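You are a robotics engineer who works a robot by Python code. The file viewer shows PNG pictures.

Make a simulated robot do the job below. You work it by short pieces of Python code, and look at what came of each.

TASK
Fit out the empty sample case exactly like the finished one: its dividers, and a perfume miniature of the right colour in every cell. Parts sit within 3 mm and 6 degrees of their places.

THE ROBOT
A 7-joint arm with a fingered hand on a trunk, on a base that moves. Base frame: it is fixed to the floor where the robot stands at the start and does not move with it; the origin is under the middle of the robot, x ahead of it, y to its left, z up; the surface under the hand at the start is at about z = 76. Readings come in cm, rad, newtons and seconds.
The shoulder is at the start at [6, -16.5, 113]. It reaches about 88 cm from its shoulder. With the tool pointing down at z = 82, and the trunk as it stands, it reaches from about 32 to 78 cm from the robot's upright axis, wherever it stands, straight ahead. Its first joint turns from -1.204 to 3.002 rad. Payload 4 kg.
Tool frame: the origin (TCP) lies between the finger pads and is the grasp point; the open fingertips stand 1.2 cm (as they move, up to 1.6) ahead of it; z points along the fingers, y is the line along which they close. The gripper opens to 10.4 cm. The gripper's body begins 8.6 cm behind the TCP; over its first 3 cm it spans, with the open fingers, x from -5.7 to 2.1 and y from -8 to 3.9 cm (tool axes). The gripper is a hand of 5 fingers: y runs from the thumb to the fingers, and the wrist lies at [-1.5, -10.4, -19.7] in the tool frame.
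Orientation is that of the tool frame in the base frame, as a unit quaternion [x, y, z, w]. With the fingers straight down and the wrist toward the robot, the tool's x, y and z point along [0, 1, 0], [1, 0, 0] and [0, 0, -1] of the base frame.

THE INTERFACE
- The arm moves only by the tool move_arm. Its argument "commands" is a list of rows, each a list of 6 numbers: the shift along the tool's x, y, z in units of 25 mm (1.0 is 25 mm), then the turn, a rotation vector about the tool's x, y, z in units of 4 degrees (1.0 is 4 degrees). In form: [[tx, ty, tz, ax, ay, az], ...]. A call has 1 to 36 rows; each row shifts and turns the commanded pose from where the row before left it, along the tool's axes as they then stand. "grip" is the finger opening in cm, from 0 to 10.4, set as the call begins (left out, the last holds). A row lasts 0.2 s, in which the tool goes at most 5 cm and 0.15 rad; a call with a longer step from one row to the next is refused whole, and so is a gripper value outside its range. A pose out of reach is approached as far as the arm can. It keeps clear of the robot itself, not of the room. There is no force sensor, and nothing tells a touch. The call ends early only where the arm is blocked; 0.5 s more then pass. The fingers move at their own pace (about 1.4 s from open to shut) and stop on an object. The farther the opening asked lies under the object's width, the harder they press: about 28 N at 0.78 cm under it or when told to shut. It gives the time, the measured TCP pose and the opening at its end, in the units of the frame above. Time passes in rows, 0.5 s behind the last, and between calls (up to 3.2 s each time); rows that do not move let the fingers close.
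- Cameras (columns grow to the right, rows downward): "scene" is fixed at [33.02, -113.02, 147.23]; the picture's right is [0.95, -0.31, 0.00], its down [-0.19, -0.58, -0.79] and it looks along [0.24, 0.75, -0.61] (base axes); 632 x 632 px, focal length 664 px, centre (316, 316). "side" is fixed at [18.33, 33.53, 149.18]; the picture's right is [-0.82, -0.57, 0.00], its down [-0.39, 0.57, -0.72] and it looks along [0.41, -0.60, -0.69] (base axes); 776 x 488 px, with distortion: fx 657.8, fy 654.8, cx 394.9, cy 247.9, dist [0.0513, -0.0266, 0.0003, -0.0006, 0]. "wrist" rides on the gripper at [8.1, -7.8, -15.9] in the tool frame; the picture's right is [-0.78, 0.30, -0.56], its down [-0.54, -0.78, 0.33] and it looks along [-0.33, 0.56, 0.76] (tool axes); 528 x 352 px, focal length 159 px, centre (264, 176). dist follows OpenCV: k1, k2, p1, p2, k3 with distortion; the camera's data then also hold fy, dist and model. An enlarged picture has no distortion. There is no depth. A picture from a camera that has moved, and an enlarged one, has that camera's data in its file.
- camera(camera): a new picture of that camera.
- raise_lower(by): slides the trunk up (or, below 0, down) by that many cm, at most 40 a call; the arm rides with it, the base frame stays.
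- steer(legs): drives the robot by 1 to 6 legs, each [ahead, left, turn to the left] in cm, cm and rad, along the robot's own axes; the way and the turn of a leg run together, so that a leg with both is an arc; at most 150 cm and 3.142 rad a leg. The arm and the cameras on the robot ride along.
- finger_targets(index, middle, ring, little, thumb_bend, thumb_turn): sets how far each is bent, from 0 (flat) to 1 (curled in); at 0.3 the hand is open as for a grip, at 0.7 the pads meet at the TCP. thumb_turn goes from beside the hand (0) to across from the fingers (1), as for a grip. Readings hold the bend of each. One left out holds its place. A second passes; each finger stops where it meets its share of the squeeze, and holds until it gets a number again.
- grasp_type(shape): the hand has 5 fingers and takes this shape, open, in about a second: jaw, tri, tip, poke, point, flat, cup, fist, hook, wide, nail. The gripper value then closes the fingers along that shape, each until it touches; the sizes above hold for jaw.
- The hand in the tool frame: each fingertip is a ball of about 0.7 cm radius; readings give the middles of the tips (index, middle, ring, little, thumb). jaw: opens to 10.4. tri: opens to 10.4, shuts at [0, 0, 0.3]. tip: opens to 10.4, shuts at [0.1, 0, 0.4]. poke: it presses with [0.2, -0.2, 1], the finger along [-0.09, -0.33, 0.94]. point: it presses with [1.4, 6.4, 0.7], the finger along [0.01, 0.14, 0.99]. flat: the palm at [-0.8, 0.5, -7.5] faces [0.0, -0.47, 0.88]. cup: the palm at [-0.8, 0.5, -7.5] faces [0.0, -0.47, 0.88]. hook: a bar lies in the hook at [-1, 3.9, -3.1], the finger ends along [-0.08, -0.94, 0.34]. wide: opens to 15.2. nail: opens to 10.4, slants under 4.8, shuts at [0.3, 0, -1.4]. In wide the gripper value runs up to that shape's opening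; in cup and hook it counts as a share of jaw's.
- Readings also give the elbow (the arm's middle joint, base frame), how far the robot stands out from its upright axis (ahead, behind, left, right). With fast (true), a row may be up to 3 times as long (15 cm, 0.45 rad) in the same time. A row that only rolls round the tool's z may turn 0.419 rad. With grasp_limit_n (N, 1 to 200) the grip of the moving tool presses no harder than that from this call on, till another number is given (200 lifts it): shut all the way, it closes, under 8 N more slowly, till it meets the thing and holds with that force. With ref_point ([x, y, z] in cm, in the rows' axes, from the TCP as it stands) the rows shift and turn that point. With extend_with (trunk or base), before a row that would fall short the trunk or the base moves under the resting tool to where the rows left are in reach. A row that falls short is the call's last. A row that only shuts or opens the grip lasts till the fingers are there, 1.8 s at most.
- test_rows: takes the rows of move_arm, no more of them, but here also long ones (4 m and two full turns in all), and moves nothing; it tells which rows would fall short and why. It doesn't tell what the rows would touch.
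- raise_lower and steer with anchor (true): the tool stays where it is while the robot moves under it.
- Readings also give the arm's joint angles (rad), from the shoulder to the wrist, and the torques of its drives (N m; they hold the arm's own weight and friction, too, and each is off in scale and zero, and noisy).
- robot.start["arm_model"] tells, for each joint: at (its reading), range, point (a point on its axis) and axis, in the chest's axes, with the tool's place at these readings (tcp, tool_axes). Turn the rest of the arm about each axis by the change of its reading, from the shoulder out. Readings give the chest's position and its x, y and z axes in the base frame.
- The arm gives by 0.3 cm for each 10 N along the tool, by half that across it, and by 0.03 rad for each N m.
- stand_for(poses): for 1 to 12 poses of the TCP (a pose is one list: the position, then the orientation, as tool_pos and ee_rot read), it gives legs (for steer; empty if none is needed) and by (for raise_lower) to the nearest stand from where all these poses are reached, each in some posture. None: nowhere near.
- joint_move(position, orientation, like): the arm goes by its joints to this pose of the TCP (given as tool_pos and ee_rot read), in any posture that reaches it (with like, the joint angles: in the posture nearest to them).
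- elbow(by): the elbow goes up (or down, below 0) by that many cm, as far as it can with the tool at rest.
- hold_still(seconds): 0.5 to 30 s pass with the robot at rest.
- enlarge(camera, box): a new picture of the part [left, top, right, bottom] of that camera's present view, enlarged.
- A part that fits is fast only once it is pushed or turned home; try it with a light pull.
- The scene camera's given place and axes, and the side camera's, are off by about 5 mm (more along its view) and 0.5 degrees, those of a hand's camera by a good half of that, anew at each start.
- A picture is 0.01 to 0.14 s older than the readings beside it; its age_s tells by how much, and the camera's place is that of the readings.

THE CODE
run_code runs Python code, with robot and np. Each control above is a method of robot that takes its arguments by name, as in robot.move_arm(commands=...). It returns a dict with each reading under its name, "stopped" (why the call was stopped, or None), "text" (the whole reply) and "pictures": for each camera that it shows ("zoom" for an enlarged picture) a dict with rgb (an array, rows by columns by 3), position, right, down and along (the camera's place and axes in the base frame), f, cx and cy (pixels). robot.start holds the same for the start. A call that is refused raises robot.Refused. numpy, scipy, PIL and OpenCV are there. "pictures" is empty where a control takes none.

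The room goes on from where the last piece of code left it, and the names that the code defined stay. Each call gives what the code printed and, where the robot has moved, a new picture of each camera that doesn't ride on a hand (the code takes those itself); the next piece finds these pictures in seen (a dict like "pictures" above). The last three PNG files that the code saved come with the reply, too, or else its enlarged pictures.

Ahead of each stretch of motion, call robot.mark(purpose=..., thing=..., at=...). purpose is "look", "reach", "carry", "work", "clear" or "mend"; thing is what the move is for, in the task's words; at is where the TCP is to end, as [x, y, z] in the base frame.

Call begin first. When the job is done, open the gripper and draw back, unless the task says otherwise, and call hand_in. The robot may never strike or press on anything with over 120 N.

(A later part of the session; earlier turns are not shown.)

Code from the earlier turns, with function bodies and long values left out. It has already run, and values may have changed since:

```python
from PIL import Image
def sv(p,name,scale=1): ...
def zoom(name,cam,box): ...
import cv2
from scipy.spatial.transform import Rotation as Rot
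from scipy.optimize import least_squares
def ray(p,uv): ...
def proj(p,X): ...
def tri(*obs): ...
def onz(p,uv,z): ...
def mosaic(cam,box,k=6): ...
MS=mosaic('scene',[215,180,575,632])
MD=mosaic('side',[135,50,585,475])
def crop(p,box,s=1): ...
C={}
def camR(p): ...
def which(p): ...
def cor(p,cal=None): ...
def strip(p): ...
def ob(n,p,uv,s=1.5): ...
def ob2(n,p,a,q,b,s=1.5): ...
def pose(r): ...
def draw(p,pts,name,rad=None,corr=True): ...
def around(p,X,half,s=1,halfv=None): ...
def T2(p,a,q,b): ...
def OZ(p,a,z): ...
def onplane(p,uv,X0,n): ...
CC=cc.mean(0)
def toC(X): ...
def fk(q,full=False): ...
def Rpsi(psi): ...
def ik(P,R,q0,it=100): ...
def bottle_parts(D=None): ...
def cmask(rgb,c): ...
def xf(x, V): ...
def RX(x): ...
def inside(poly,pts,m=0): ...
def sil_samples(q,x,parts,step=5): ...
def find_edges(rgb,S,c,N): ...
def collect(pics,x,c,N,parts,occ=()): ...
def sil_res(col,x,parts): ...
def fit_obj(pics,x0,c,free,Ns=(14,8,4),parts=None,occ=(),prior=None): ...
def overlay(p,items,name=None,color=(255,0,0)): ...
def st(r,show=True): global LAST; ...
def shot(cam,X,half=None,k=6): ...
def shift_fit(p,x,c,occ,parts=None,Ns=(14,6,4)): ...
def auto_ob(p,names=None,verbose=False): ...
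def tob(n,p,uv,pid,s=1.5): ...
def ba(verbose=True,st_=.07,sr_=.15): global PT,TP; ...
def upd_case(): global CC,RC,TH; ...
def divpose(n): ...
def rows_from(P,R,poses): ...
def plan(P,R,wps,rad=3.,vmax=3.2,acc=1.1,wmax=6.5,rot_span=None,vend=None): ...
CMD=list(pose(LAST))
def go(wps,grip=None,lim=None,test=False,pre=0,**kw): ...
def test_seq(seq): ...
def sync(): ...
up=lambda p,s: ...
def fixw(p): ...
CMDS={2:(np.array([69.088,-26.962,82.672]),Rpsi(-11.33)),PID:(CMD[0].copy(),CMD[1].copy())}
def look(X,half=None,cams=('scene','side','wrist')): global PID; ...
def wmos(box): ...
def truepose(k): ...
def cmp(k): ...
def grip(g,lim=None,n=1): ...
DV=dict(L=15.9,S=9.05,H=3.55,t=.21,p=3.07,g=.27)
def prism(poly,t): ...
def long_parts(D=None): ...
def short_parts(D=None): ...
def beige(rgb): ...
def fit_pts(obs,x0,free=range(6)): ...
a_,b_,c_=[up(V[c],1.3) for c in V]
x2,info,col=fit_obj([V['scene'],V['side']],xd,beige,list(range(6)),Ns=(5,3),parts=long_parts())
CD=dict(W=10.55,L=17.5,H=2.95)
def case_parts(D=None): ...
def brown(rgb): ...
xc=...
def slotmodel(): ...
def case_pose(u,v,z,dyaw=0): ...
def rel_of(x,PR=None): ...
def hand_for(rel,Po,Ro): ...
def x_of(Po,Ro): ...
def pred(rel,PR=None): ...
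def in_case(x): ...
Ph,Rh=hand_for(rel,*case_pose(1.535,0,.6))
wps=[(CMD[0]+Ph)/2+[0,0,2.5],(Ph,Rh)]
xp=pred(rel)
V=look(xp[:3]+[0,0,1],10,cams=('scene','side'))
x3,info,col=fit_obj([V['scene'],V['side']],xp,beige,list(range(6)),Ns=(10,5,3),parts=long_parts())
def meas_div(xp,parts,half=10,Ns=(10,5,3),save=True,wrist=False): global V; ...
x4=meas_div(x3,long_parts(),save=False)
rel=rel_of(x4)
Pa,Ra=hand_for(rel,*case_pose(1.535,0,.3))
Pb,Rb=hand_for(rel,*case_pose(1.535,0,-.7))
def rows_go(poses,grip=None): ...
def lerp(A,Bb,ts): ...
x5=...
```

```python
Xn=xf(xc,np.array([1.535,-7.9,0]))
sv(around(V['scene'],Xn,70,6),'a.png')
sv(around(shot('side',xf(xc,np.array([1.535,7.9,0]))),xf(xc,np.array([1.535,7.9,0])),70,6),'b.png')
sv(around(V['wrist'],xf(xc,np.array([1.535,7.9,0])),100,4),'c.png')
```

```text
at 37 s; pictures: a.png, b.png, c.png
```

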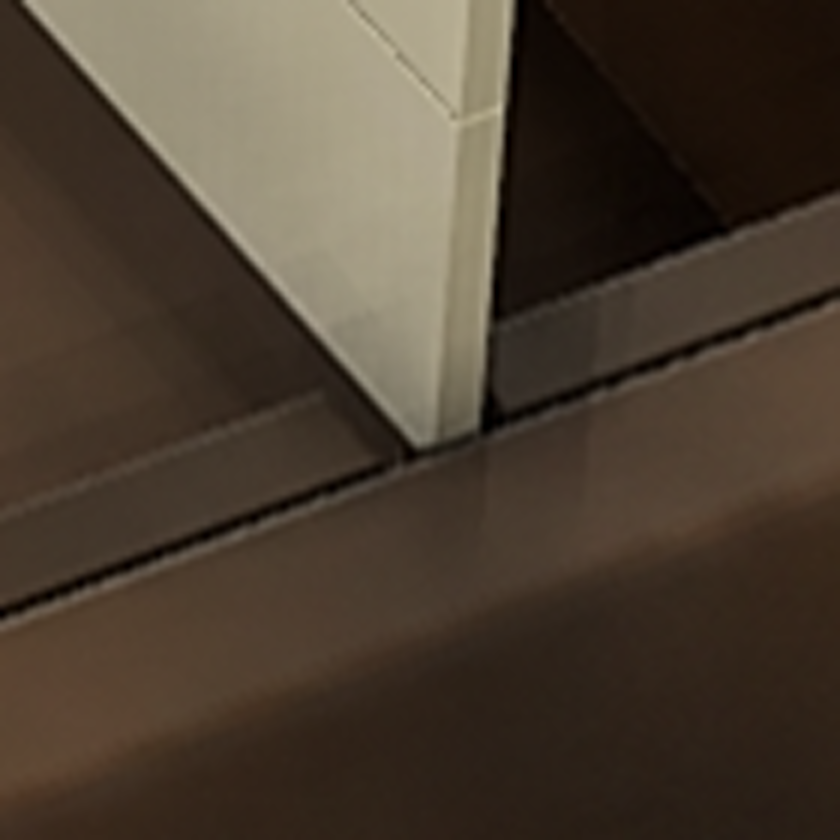

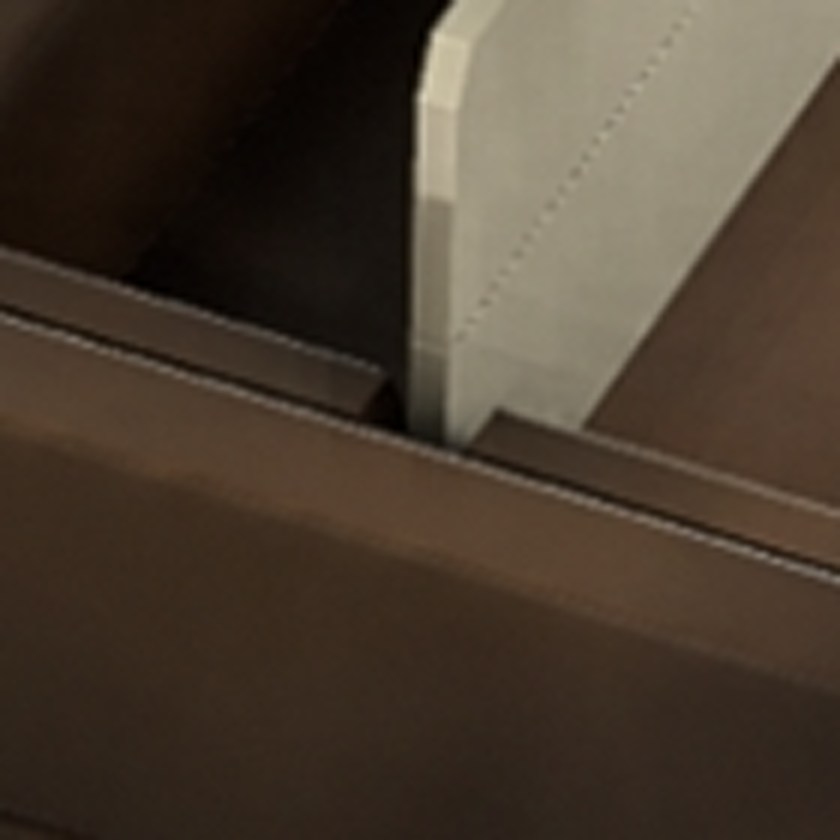

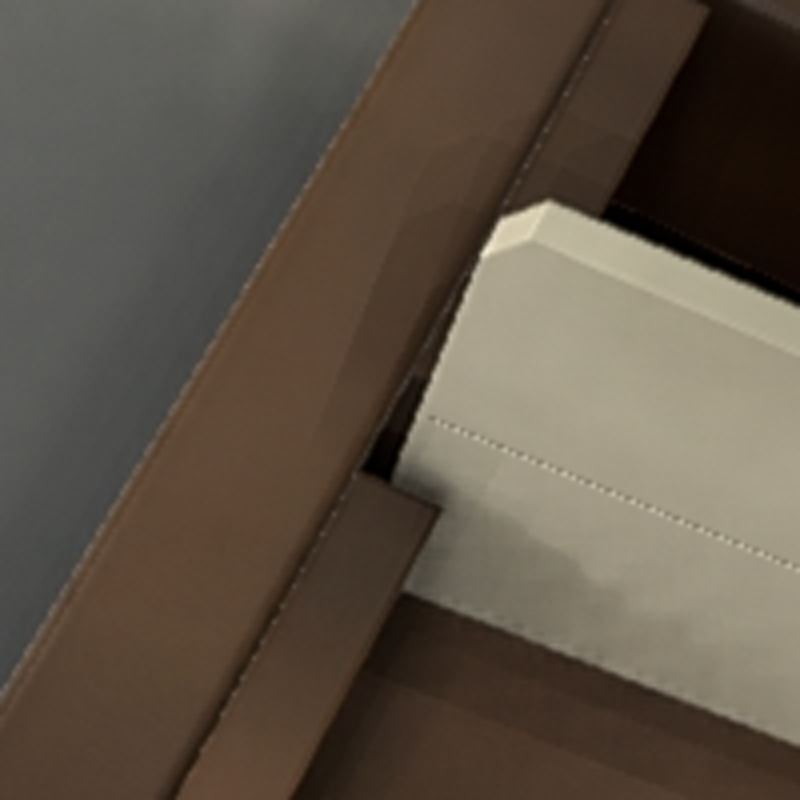

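```python
ims=[]
for p,m in ((b_,[0,7.9,.8]),(b_,[0,-7.9,.8]),(a_,[0,-7.9,.8])):
    q=around(p,xf(x2,np.array(m,float)),60,4,85);ims.append(np.vstack([q['rgb'],overlay(q,[(x2,long_parts()[:1])])]))
Image.fromarray(np.hstack(ims)).save('a.png')
print(in_case(x5),[toC_ for toC_ in (xf(in_case(x5),np.array([[0,-7.95,0],[0,-7.84,0],[0,7.95,0],[0,7.95,1.3]])))])
```

```text
[ 1.523 -0.194 -0.609 -4.712 -0.436  0.002] [array([ 1.521, -8.117,  0.044]), array([ 1.521, -8.007,  0.035]), array([ 1.525,  7.73 , -1.262]), array([1.515, 7.836, 0.034])]
at 37 s; pictures: a.png
```

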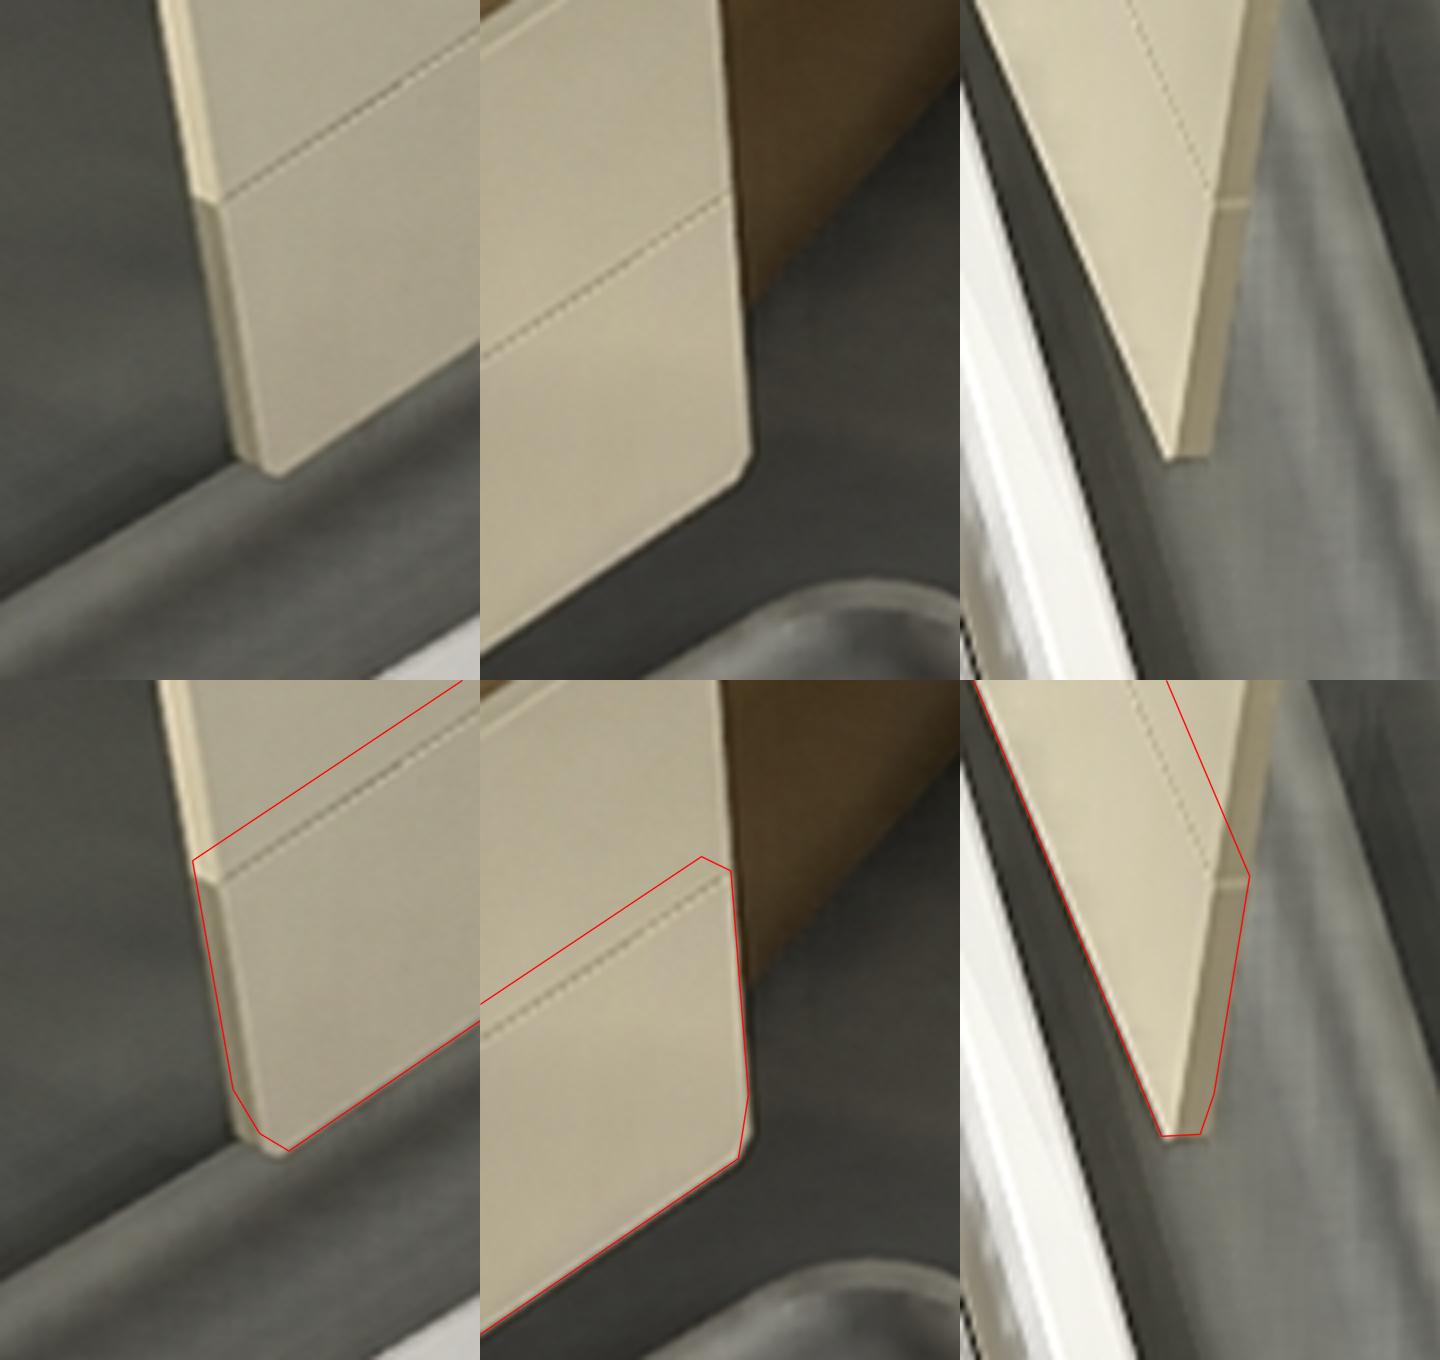

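```python
DV.update(L=15.92,H=3.57)
def long_parts(D=None):
    D=D or DV;h=D['L']/2;H=D['H'];m=H/2-.04;p=D['p'];g=D['g']/2;c=.35;e=.11;k=.2
    out=[prism([(-h+e,0),(h-e,0),(h,e),(h,m),(-h,m),(-h,e)],D['t'])]
    xs=[-h,-1.5*p,-.5*p,.5*p,1.5*p,h]
    for i in range(5):
        a=xs[i]+(g if i else 0);b=xs[i+1]-(g if i<4 else 0);ka=k if i else e;kb=k if i<4 else e
        out.append(prism([(a,m-.2),(b,m-.2),(b,H-c),(b-kb,H),(a+ka,H),(a,H-c)],D['t']))
    return out
rel=rel_of(x5)
robot.mark(purpose='mend',thing='long divider',at=[65.5,-53.2,81.2])
A=tuple(CMD);Bb=(CMD[0]+RX(xc)@[0,.16,0],CMD[1]);Cc=hand_for(rel,*case_pose(1.535,0.03,-1.3))
print(Cc[0]-A[0])
rows_go(lerp(A,Bb,[.6,1,1])+lerp(Bb,Cc,[.15,.4,.7,.9,1]))
x6=meas_div(pred(rel),long_parts(),Ns=(20,10,5,3))
```

```text
[ 0.04  -0.028 -0.719]
t 39.9 P [ 65.49 -53.37  81.26] psi 1.50 zdir [6.225 5.272] open 0.07 stopped None 
 q [1.447, 1.286, -1.84, 1.731, -2.169, 0.513, -2.321] tau [10.82, 1.27, 10.45, 1.12, -0.21, -0.69, 0.01] 
 tips [[0.1, 0.6, 0.44], [-0.96, -0.21, -5.91], [-2.46, -0.43, -6.5], [-3.73, -0.61, -7.08], [-0.02, -0.65, 0.19]] [0.7, 1.0, 1.0, 1.0, 0.69, 1.0]
 rows 8 err [-0.08   0.025  0.061] [-0.412 -0.055  0.059]
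meas [ 65.528 -52.794  78.047   2.451   0.574   7.651] {'n': [133, 89], 'inl': 215, 'med': 0.05} in case [ 1.523  0.161 -1.348  2.505  0.253  0.252]
at 40 s; pictures: scene, side, a.png, b.png
```

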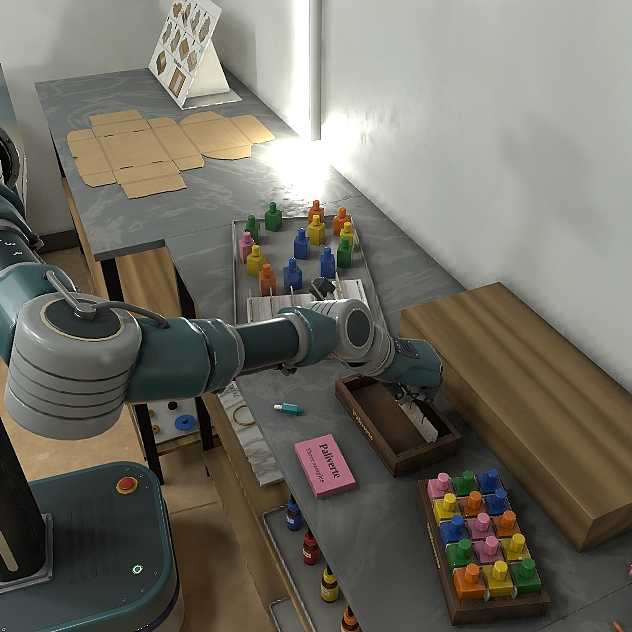

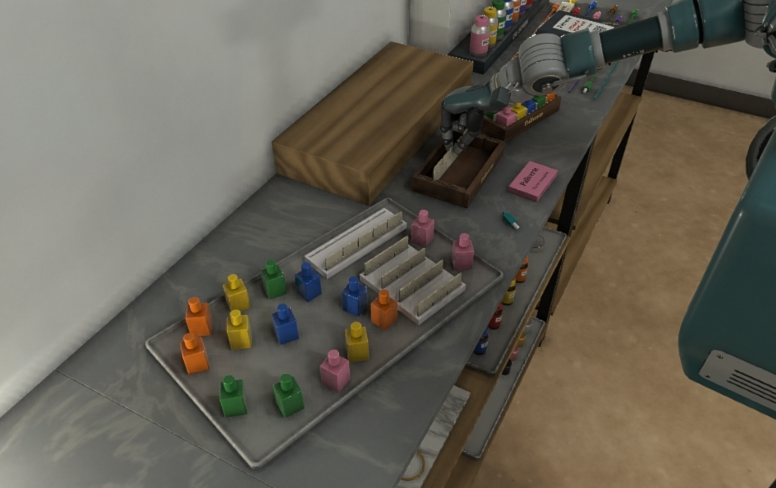

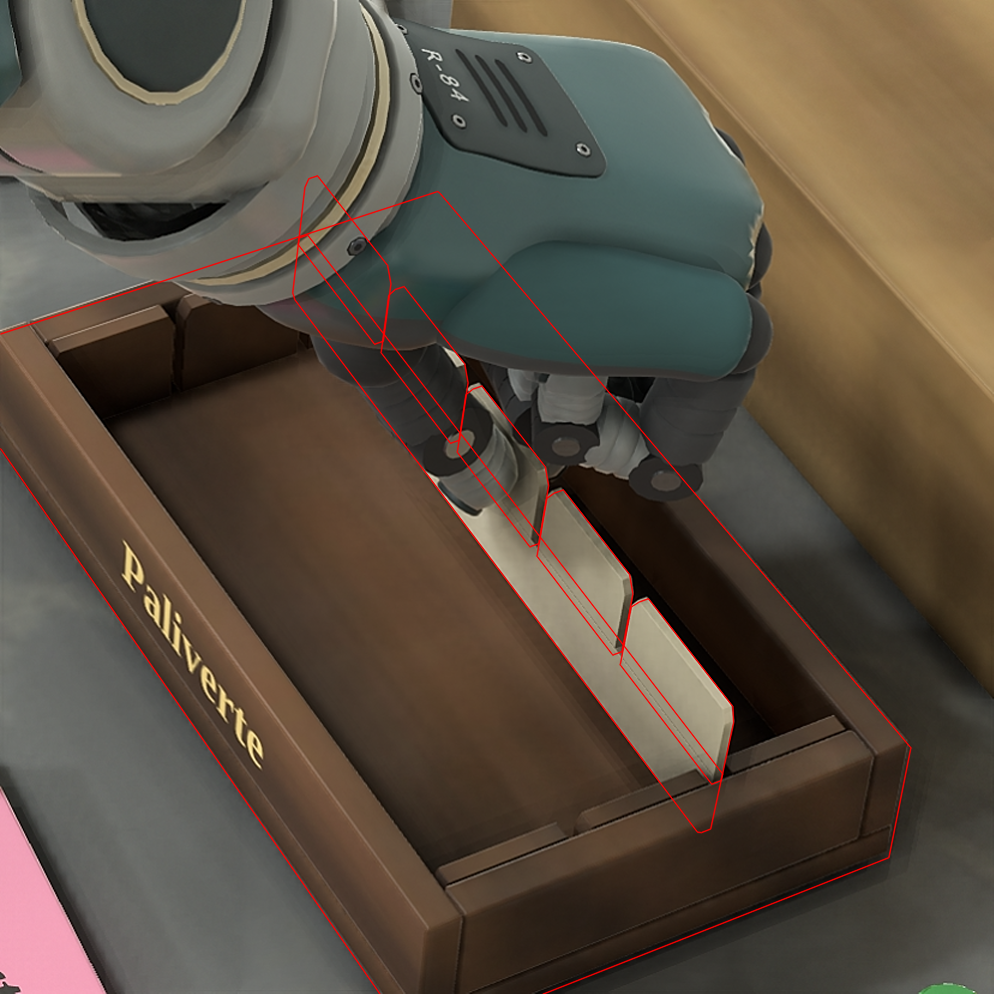

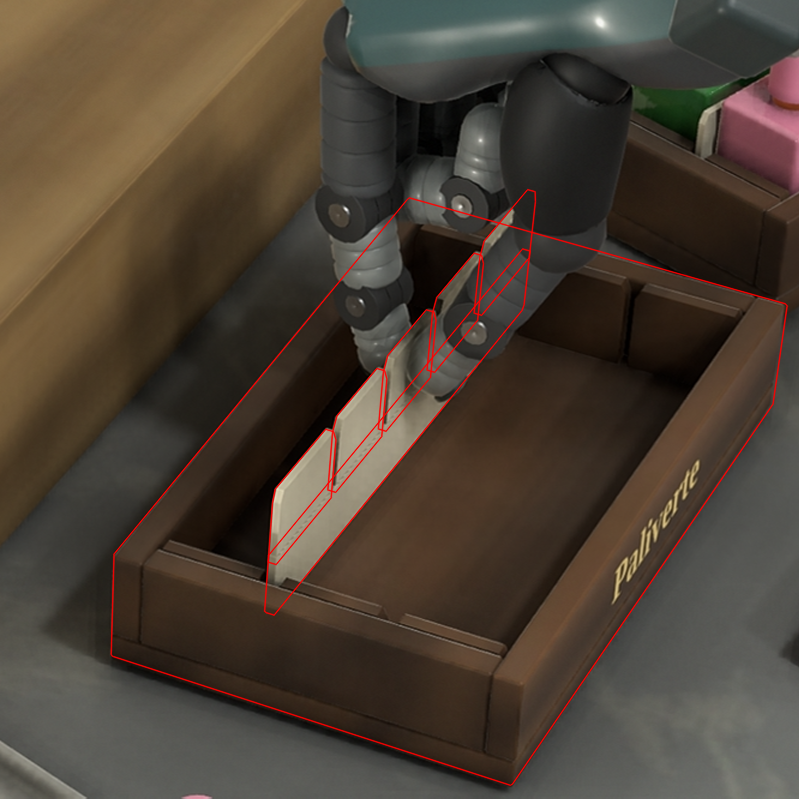

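```python
def fit_case(pics,upd=True):
    global xc
    x,info,_=fit_obj(pics,xc,brown,[0,1,5],Ns=(12,5,3),parts=case_parts());print('case',x,info,'moved',in_case(x)[[0,1,5]])
    if upd and info['inl']>100:xc=x
fit_case([V['scene'],V['side']])
rel=rel_of(x6)
robot.mark(purpose='carry',thing='long divider',at=[65.5,-53.3,80.25])
A=tuple(CMD);Cc=hand_for(rel,*case_pose(1.535,0.0,-2.32));print(Cc[0]-A[0])
rows_go(lerp(A,Cc,[.2,.5,.8,.95,1]))
x7=meas_div(pred(rel),long_parts(),Ns=(20,10,5,3));fit_case([V['scene'],V['side']]);print(in_case(x7))
```

```text
case [ 64.039 -53.047  79.395   0.      0.      7.669] {'n': [269, 246], 'inl': 511, 'med': 0.13} moved [0.013 0.102 0.27 ]
[-0.     0.087 -0.949]
t 42.1 P [ 65.52 -53.22  80.26] psi 1.82 zdir [6.808 3.597] open 0.03 stopped None 
 q [1.415, 1.276, -1.833, 1.735, -2.264, 0.518, -2.258] tau [12.0, 3.44, 10.09, 0.3, -0.39, -0.38, -0.11] 
 tips [[0.1, 0.43, 0.38], [-0.96, -0.21, -5.91], [-2.46, -0.43, -6.5], [-3.73, -0.61, -7.08], [-0.02, -0.65, 0.19]] [0.7, 1.0, 1.0, 1.0, 0.69, 1.0]
 rows 5 err [-0.05   0.089  0.01 ] [ 0.333 -0.076  0.165]
meas [ 65.548 -52.792  77.135   0.622  -0.213   7.88 ] {'n': [127, 78], 'inl': 200, 'med': 0.07} in case [ 1.53   0.051 -2.26   0.588 -0.295  0.211]
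case [ 64.027 -52.946  79.395   0.      0.      7.894] {'n': [279, 242], 'inl': 515, 'med': 0.14} moved [0.002 0.102 0.225]
[ 1.528 -0.057 -2.26   0.587 -0.297 -0.014]
at 43 s; pictures: scene, side, a.png, b.png
```

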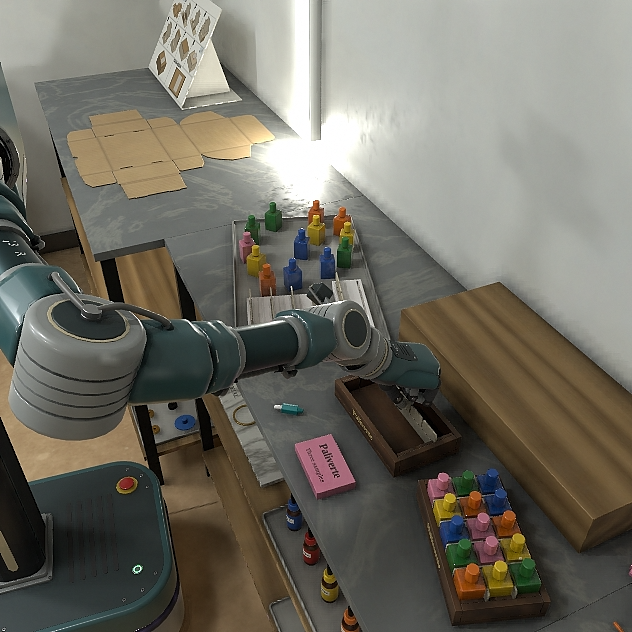

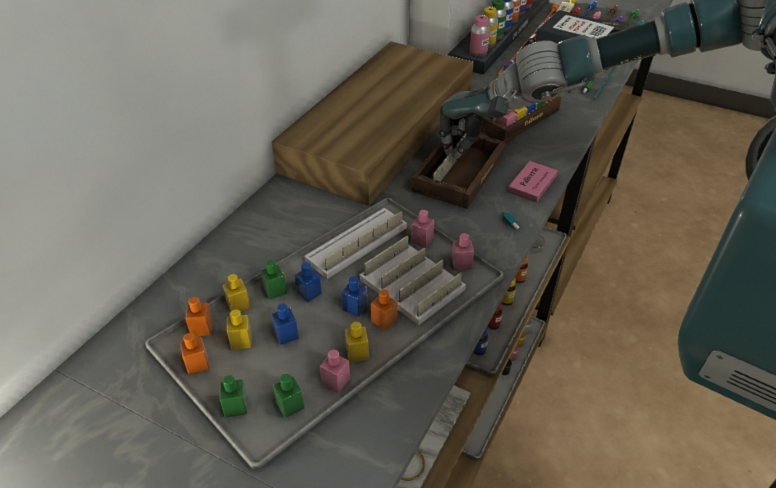

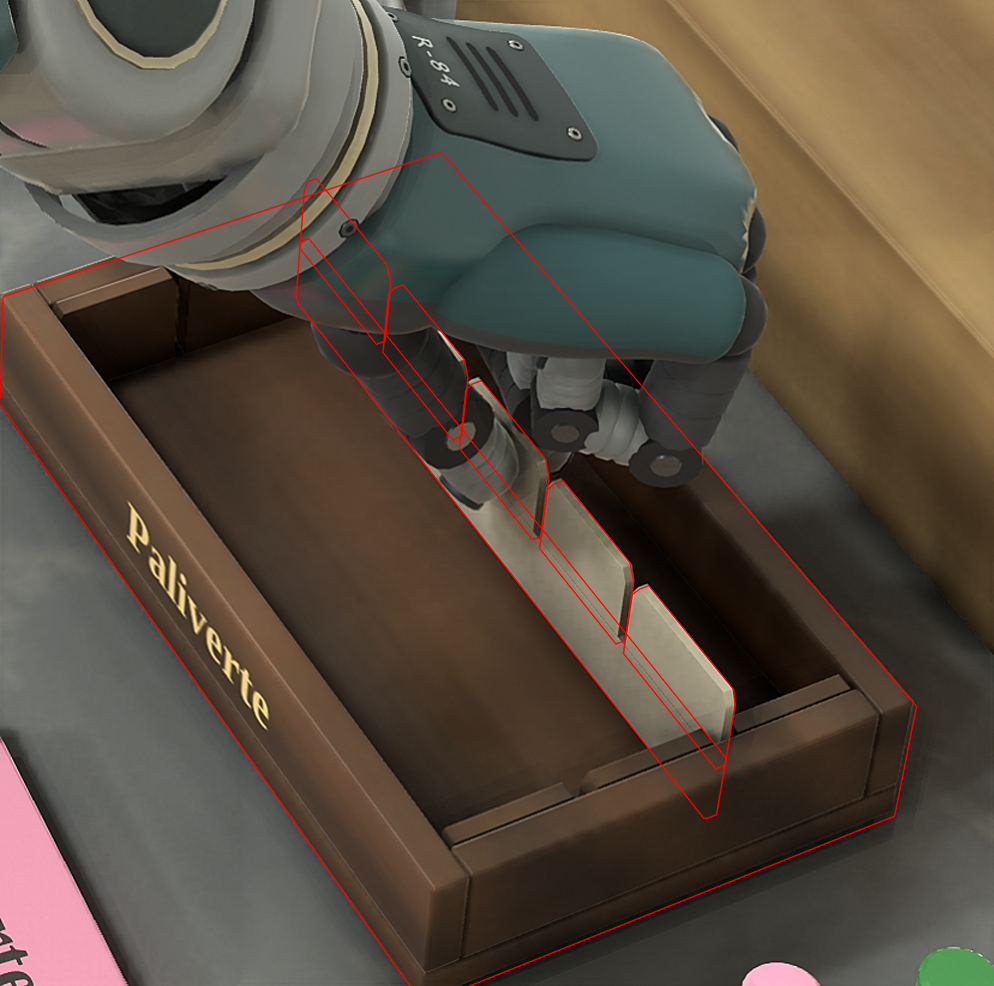

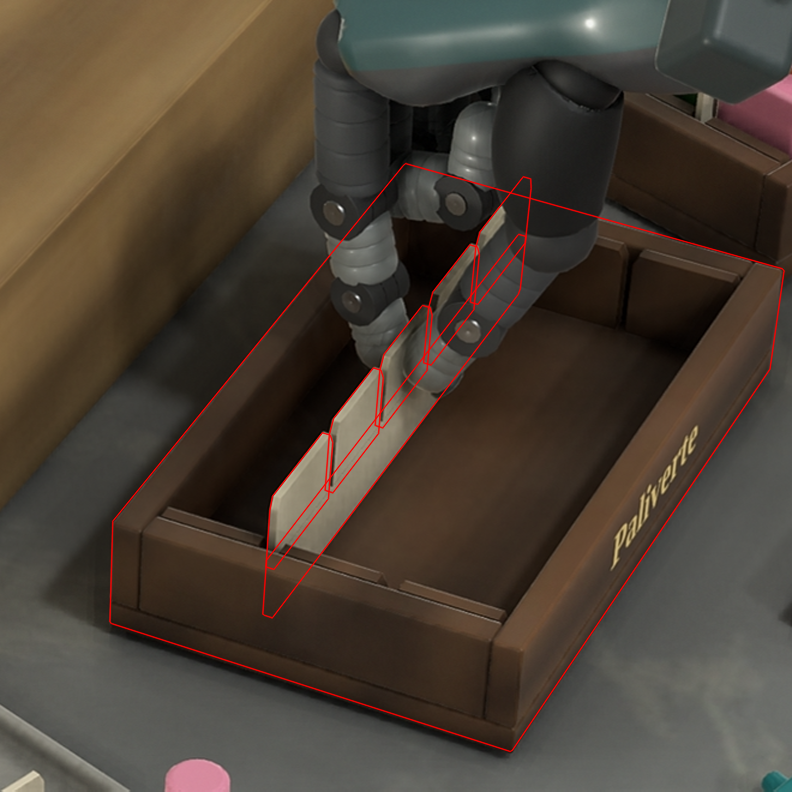

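```python
relL=rel_of(x4,CMDS[max(k for k in CMDS if np.linalg.norm(CMDS[k][0]-[65.752,-53.264,83.156])<.02)]);print(relL)
def rack_pose(n,parts,pics):
    D,ps,_=divpose(n);x0=np.array([D[0],D[1],D[2]-DV['H']+.05,0,0,ps])
    x,info,_=fit_obj(pics,x0,beige,[0,1,2,4,5],Ns=(6,3,3),parts=parts,prior=[.1,.1,.1,1,1,1]);print(n,x0,x,info);return x
xl1=rack_pose('l1',long_parts(),[MS,MD])
Pg,Rg=hand_for(relL,xl1[:3],Rot.from_rotvec([0,0,np.radians(xl1[5])]).as_matrix());print(Pg)
robot.mark(purpose='clear',thing='long divider',at=[float(v) for v in CMD[0]])
grip(1.4)
robot.mark(purpose='reach',thing='long divider',at=[float(v) for v in Pg])
r=go([CMD[0]+[0,0,4.2],Pg+[0,0,4.6],(Pg,Rg)],rad=[(2.4,6),(6,2.6)],rot_span=(3,4),vend=(1.5,.9))
V=look(xl1[:3]+[0,0,3])
for c,n in zip(V,'abc'): sv(up(V[c],1.3),n+'.png')
```

```text
(array([ 0.366, -0.363,  3.209]), array([[ 0.093,  0.996,  0.015],
       [ 0.988, -0.094,  0.126],
       [ 0.127,  0.003, -0.992]]))
l1 [ 65.352 -26.426  76.583   0.      0.    -11.264] [ 65.473 -26.372  76.601   0.     -2.286 -11.12 ] {'n': [134, 90], 'inl': 195, 'med': 0.44}
[ 65.312 -26.756  79.824]
t 44.1 P [ 65.59 -53.4   80.19] psi 1.82 zdir [6.808 3.597] open 1.37 stopped None 
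 q [1.414, 1.276, -1.831, 1.735, -2.267, 0.517, -2.255] tau [11.86, 2.03, 10.47, 0.58, -0.39, -0.47, -0.04] 
 tips [[0.15, 1.36, 0.42], [-0.81, -0.21, -4.86], [-2.43, -0.77, -5.64], [-3.65, -0.76, -6.56], [0.03, -1.4, 0.31]] [0.64, 0.93, 0.96, 0.98, 0.64, 1.0]
t 48.2 P [ 65.39 -26.68  79.73] psi -16.28 zdir [ 7.206 -1.027] open 1.41 stopped None 
 q [1.342, 0.609, -1.763, 1.862, -2.641, 1.398, -1.368] tau [15.21, 1.66, 9.17, 1.3, -0.85, 0.2, -0.04] 
 tips [[0.15, 1.36, 0.42], [-0.81, -0.21, -4.86], [-2.48, -0.7, -5.44], [-3.66, -0.76, -6.17], [0.04, -1.51, 0.3]] [0.64, 0.93, 0.95, 0.97, 0.64, 1.0]
 rows 18 err [ 0.078  0.076 -0.094] [ 0.184 -0.02   0.309]
at 49 s; pictures: scene, side, a.png, b.png, c.png
```

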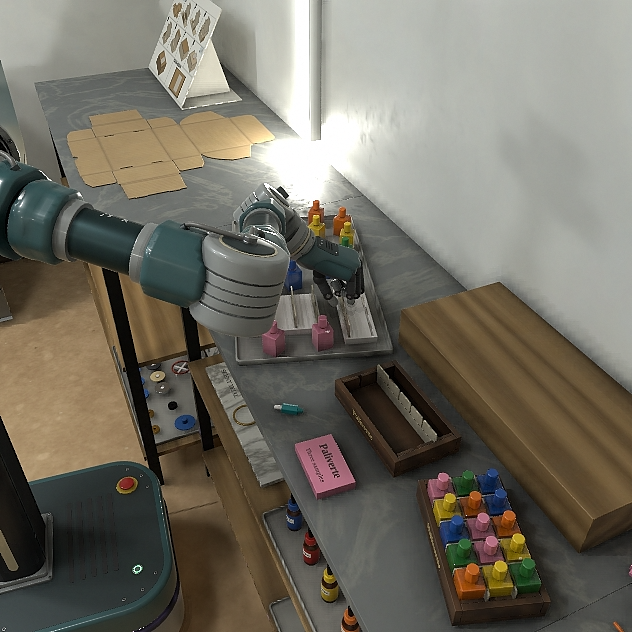

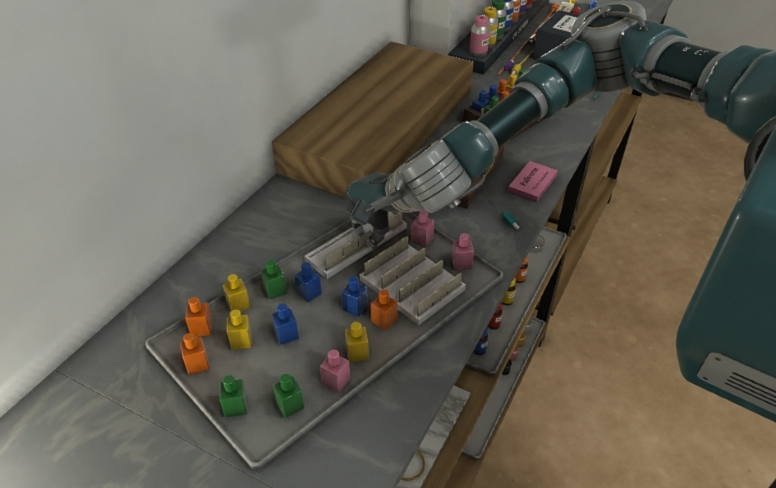

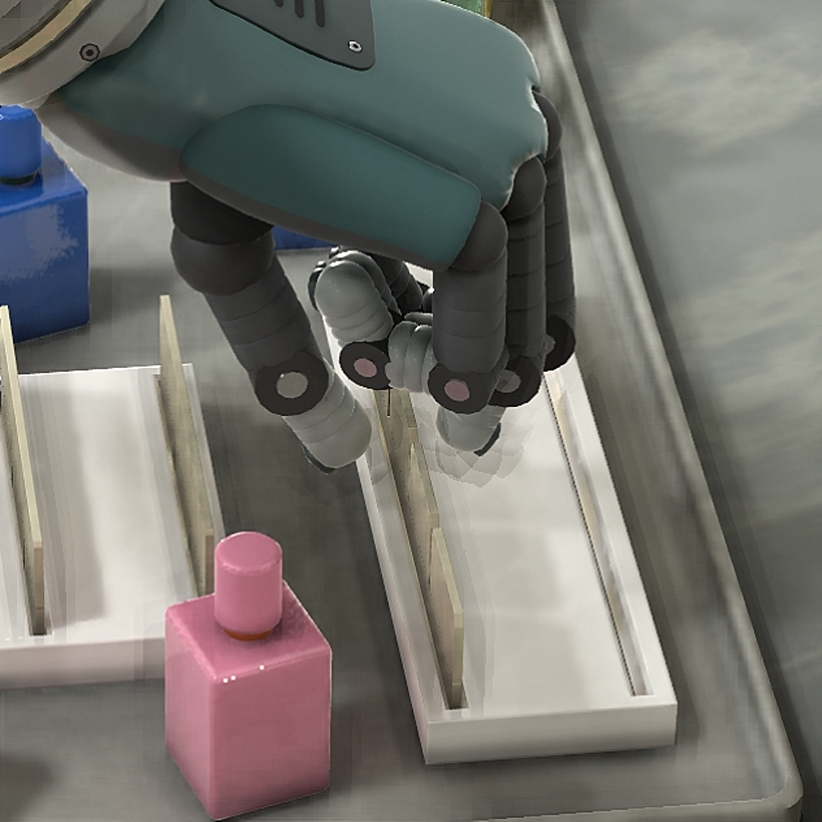

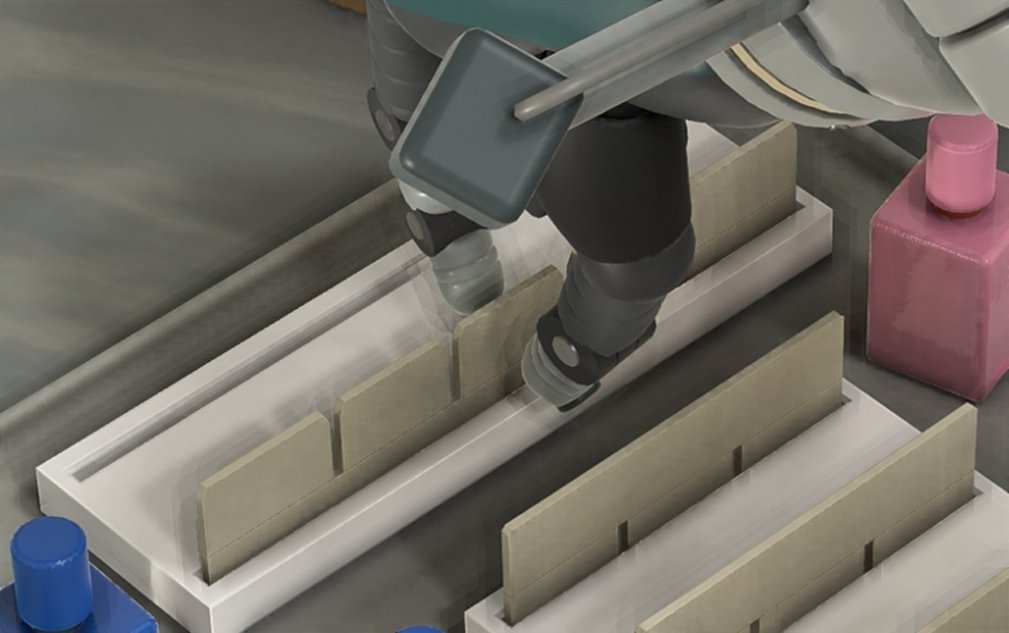

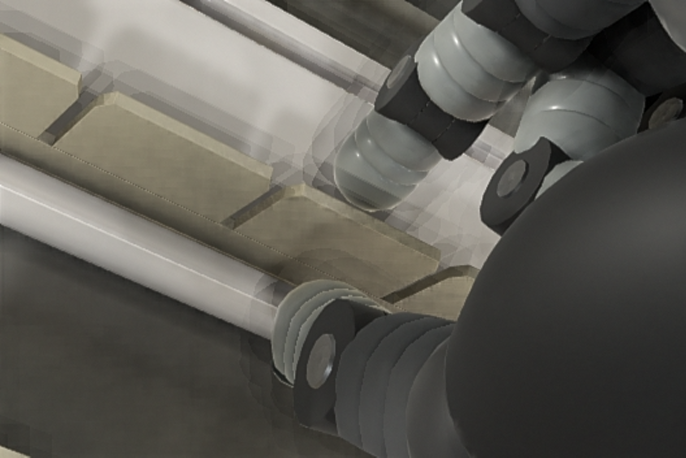

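```python
Vc={c:shot(c,xc[:3],11) for c in('scene',)}
fit_case([Vc['scene']])
x,info,_=fit_obj([Vc['scene']],x_of(*case_pose(1.535,0,-2.3)),beige,[0,1,2,3],Ns=(6,3),parts=long_parts(),prior=[.05,.05,.1,1,1,1]);print('l2',in_case(x),info)
def cpose(u,v,z,pitch=0,roll=0,dyaw=0):
    P,R=case_pose(u,v,z);return P,R@Rot.from_rotvec(np.radians([pitch,roll,0])).as_matrix()@Rot.from_rotvec([0,0,np.radians(dyaw)]).as_matrix()
grip(0.05,6)
st(robot.hold_still(seconds=.5))
Ph,Rh=hand_for(relL,*cpose(-1.535,-.15,.85,-3))
robot.mark(purpose='carry',thing='long divider',at=[float(v) for v in Ph-[0,0,3.15]])
r=go([CMD[0]+[0,0,6.3],Ph+[0,0,2.4],(Ph,Rh)],rad=[(3.5,7),(7,2)],rot_span=(5,1),vmax=2.8,acc=.7)
x8=meas_div(pred(relL),long_parts(),Ns=(20,10,5,3))
```

```text
case [ 64.024 -52.946  79.395   0.      0.      7.926] {'n': [438], 'inl': 437, 'med': 0.21} moved [-0.003  0.001  0.032]
l2 [ 1.549 -0.074 -2.321  0.092 -0.013  0.   ] {'n': [189], 'inl': 185, 'med': 0.08}
t 49.8 P [ 65.38 -26.72  79.73] psi -16.28 zdir [ 7.206 -1.027] open 0.0 stopped None 
 q [1.342, 0.611, -1.763, 1.862, -2.641, 1.396, -1.368] tau [15.73, 1.21, 9.6, 1.26, -0.78, 0.25, -0.04] 
 tips [[0.21, 0.4, 0.39], [-0.83, -0.28, -4.86], [-2.54, -0.74, -5.59], [-3.63, -0.71, -6.36], [-0.03, -0.96, 0.3]] [0.69, 0.94, 0.96, 0.97, 0.69, 1.0]
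t 50.3 P [ 65.39 -26.72  79.72] psi -16.28 zdir [ 7.206 -1.027] open 0.0 stopped None 
 q [1.342, 0.611, -1.763, 1.862, -2.641, 1.396, -1.368] tau [15.6, 1.0, 9.58, 1.28, -0.72, 0.22, -0.05] 
 tips [[0.17, 0.36, 0.5], [-0.87, -0.26, -5.38], [-2.45, -0.67, -6.08], [-3.65, -0.77, -6.71], [-0.03, -0.96, 0.3]] [0.69, 0.97, 0.99, 1.0, 0.69, 1.0]
t 55.0 P [ 62.34 -53.73  83.52] psi 2.64 zdir [ 7.552 -1.532] open 0.0 stopped None 
 q [1.457, 1.377, -1.805, 1.909, -2.358, 0.663, -2.241] tau [9.8, 1.58, 10.31, 0.63, -0.54, -0.48, 0.0] 
 tips [[0.19, 0.25, 0.32], [-0.77, -0.12, -5.86], [-2.46, -0.43, -6.58], [-3.68, -0.47, -7.09], [0.07, -1.01, 0.33]] [0.7, 1.0, 1.0, 1.0, 0.68, 1.0]
 rows 21 err [-0.134 -0.176  0.035] [ 0.278  0.047 -0.191]
meas [ 62.415 -53.399  80.28   -2.511  -6.251   8.524] {'n': [82, 106], 'inl': 188, 'med': 0.09} in case [-1.656 -0.227  0.885 -3.349 -5.845  0.598]
at 56 s; pictures: scene, side, a.png, b.png
```

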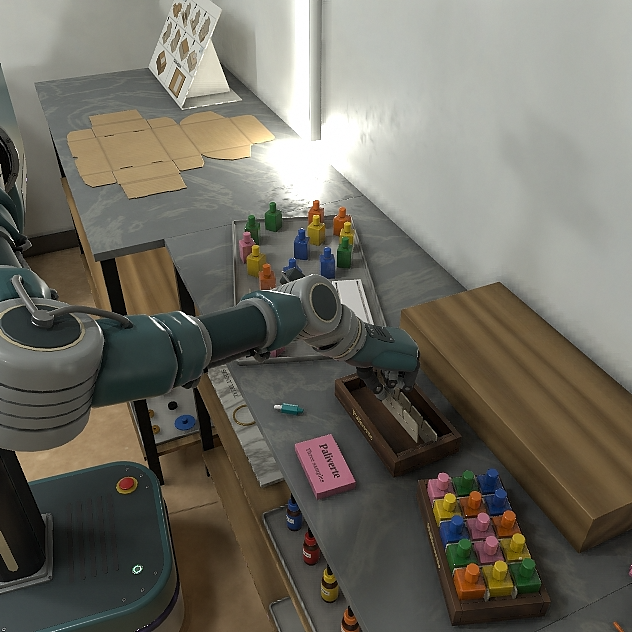

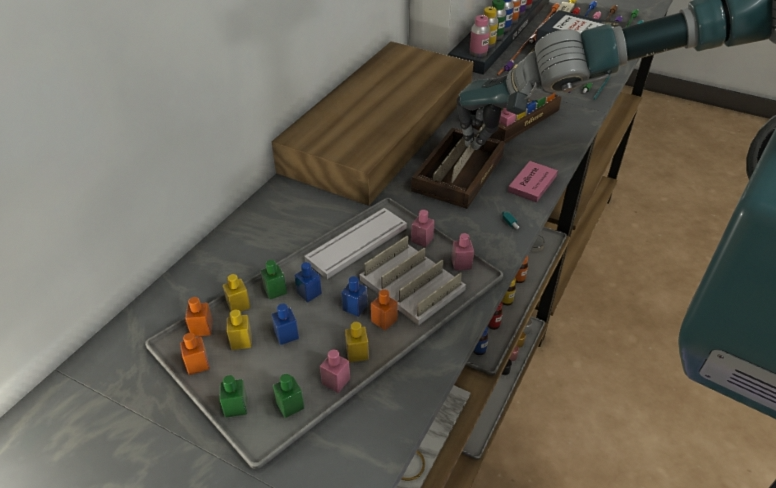

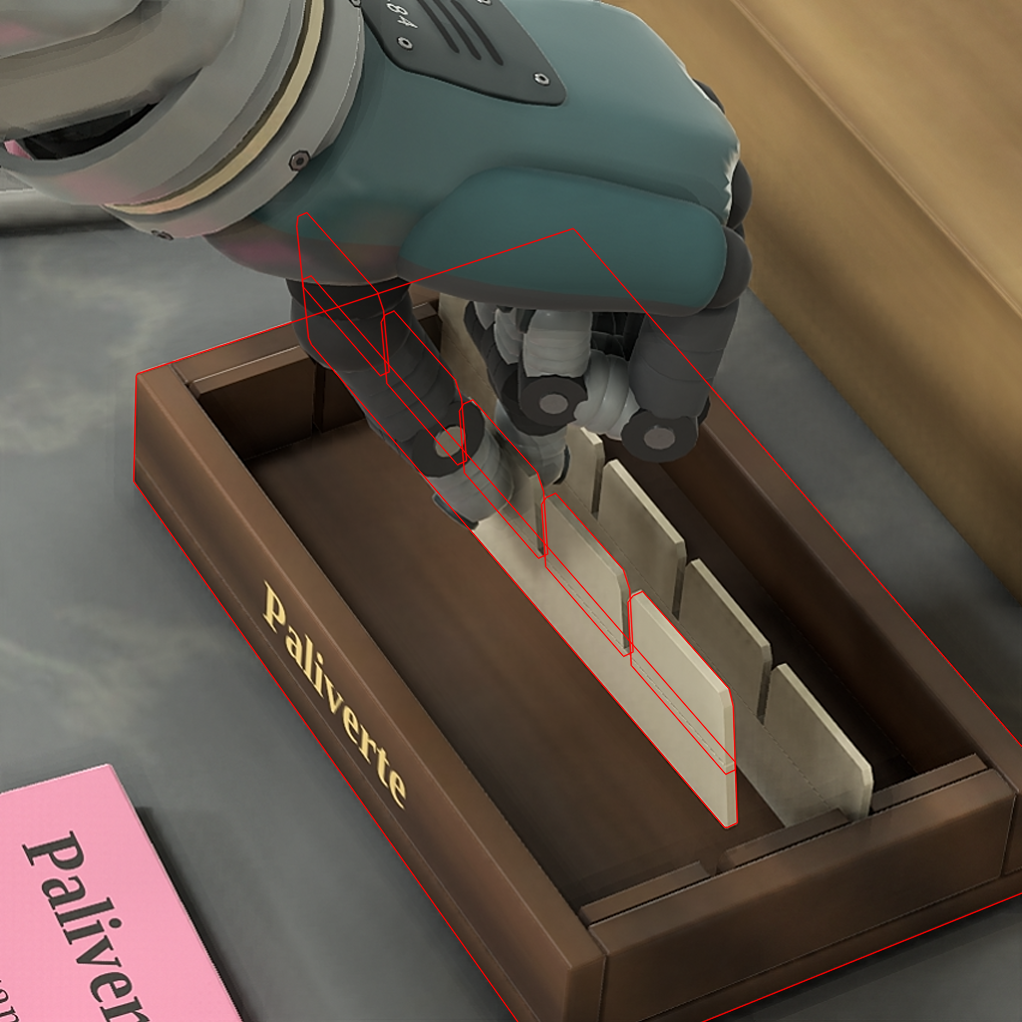

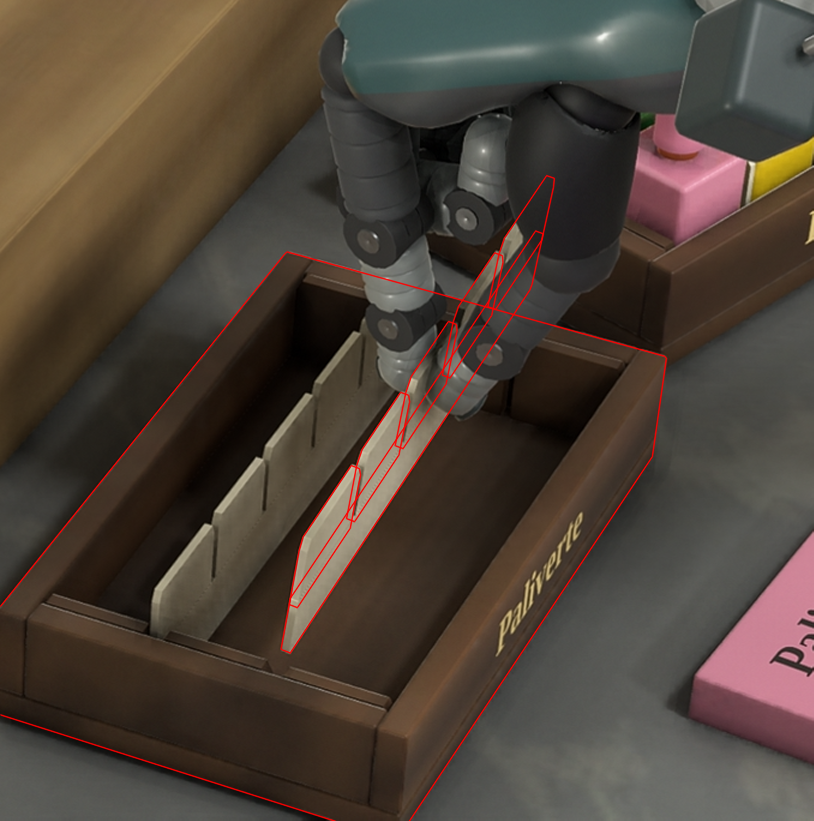

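```python
rel=rel_of(x8)
rows_go(lerp(tuple(CMD),hand_for(rel,*cpose(-1.535,-.15,.62,-3)),[.25,.6,.9,1]))
x9=meas_div(pred(rel),long_parts(),save=False);e=in_case(x9)
if abs(e[0]+1.535)<.2 and abs(e[5])<1:
    rel=rel_of(x9)
    seq=[(-.15,.5,-3),(-.15,.25,-3),(-.1,0,-3),(.02,-.15,-2.7),(.04,-.3,-2),(.03,-.6,-1.2),(0,-1.1,-.5),(-.03,-1.6,0),(-.04,-2.0,0),(-.04,-2.2,0),(-.04,-2.27,0)]
    rows_go([hand_for(rel,*cpose(-1.535,v,z,p)) for v,z,p in seq])
    x10=meas_div(pred(rel),long_parts(),Ns=(20,10,5,3));fit_case([V['scene'],V['side']]);print(in_case(x10))
```

```text
t 57.3 P [ 62.88 -53.5   83.21] psi 2.14 zdir [ 1.738 -1.993] open 0.0 stopped None 
 q [1.491, 1.318, -1.805, 1.847, -2.194, 0.749, -2.354] tau [11.43, 1.09, 10.82, 0.33, -0.4, -0.32, 0.0] 
 tips [[0.16, 0.2, 0.48], [-0.77, -0.12, -5.86], [-2.46, -0.43, -6.58], [-3.68, -0.47, -7.09], [0.02, -0.94, 0.28]] [0.7, 1.0, 1.0, 1.0, 0.69, 1.0]
 rows 4 err [-0.025 -0.06   0.012] [0.271 0.061 0.013]
meas [ 62.629 -53.253  80.011  -2.785  -0.613   9.235] {'n': [178, 95], 'inl': 270, 'med': 0.09} in case [-1.423 -0.112  0.616 -2.843 -0.223  1.308]
at 58 s; pictures: scene, side, 313_zoom.png, 314_zoom.png, 315_zoom.png
```

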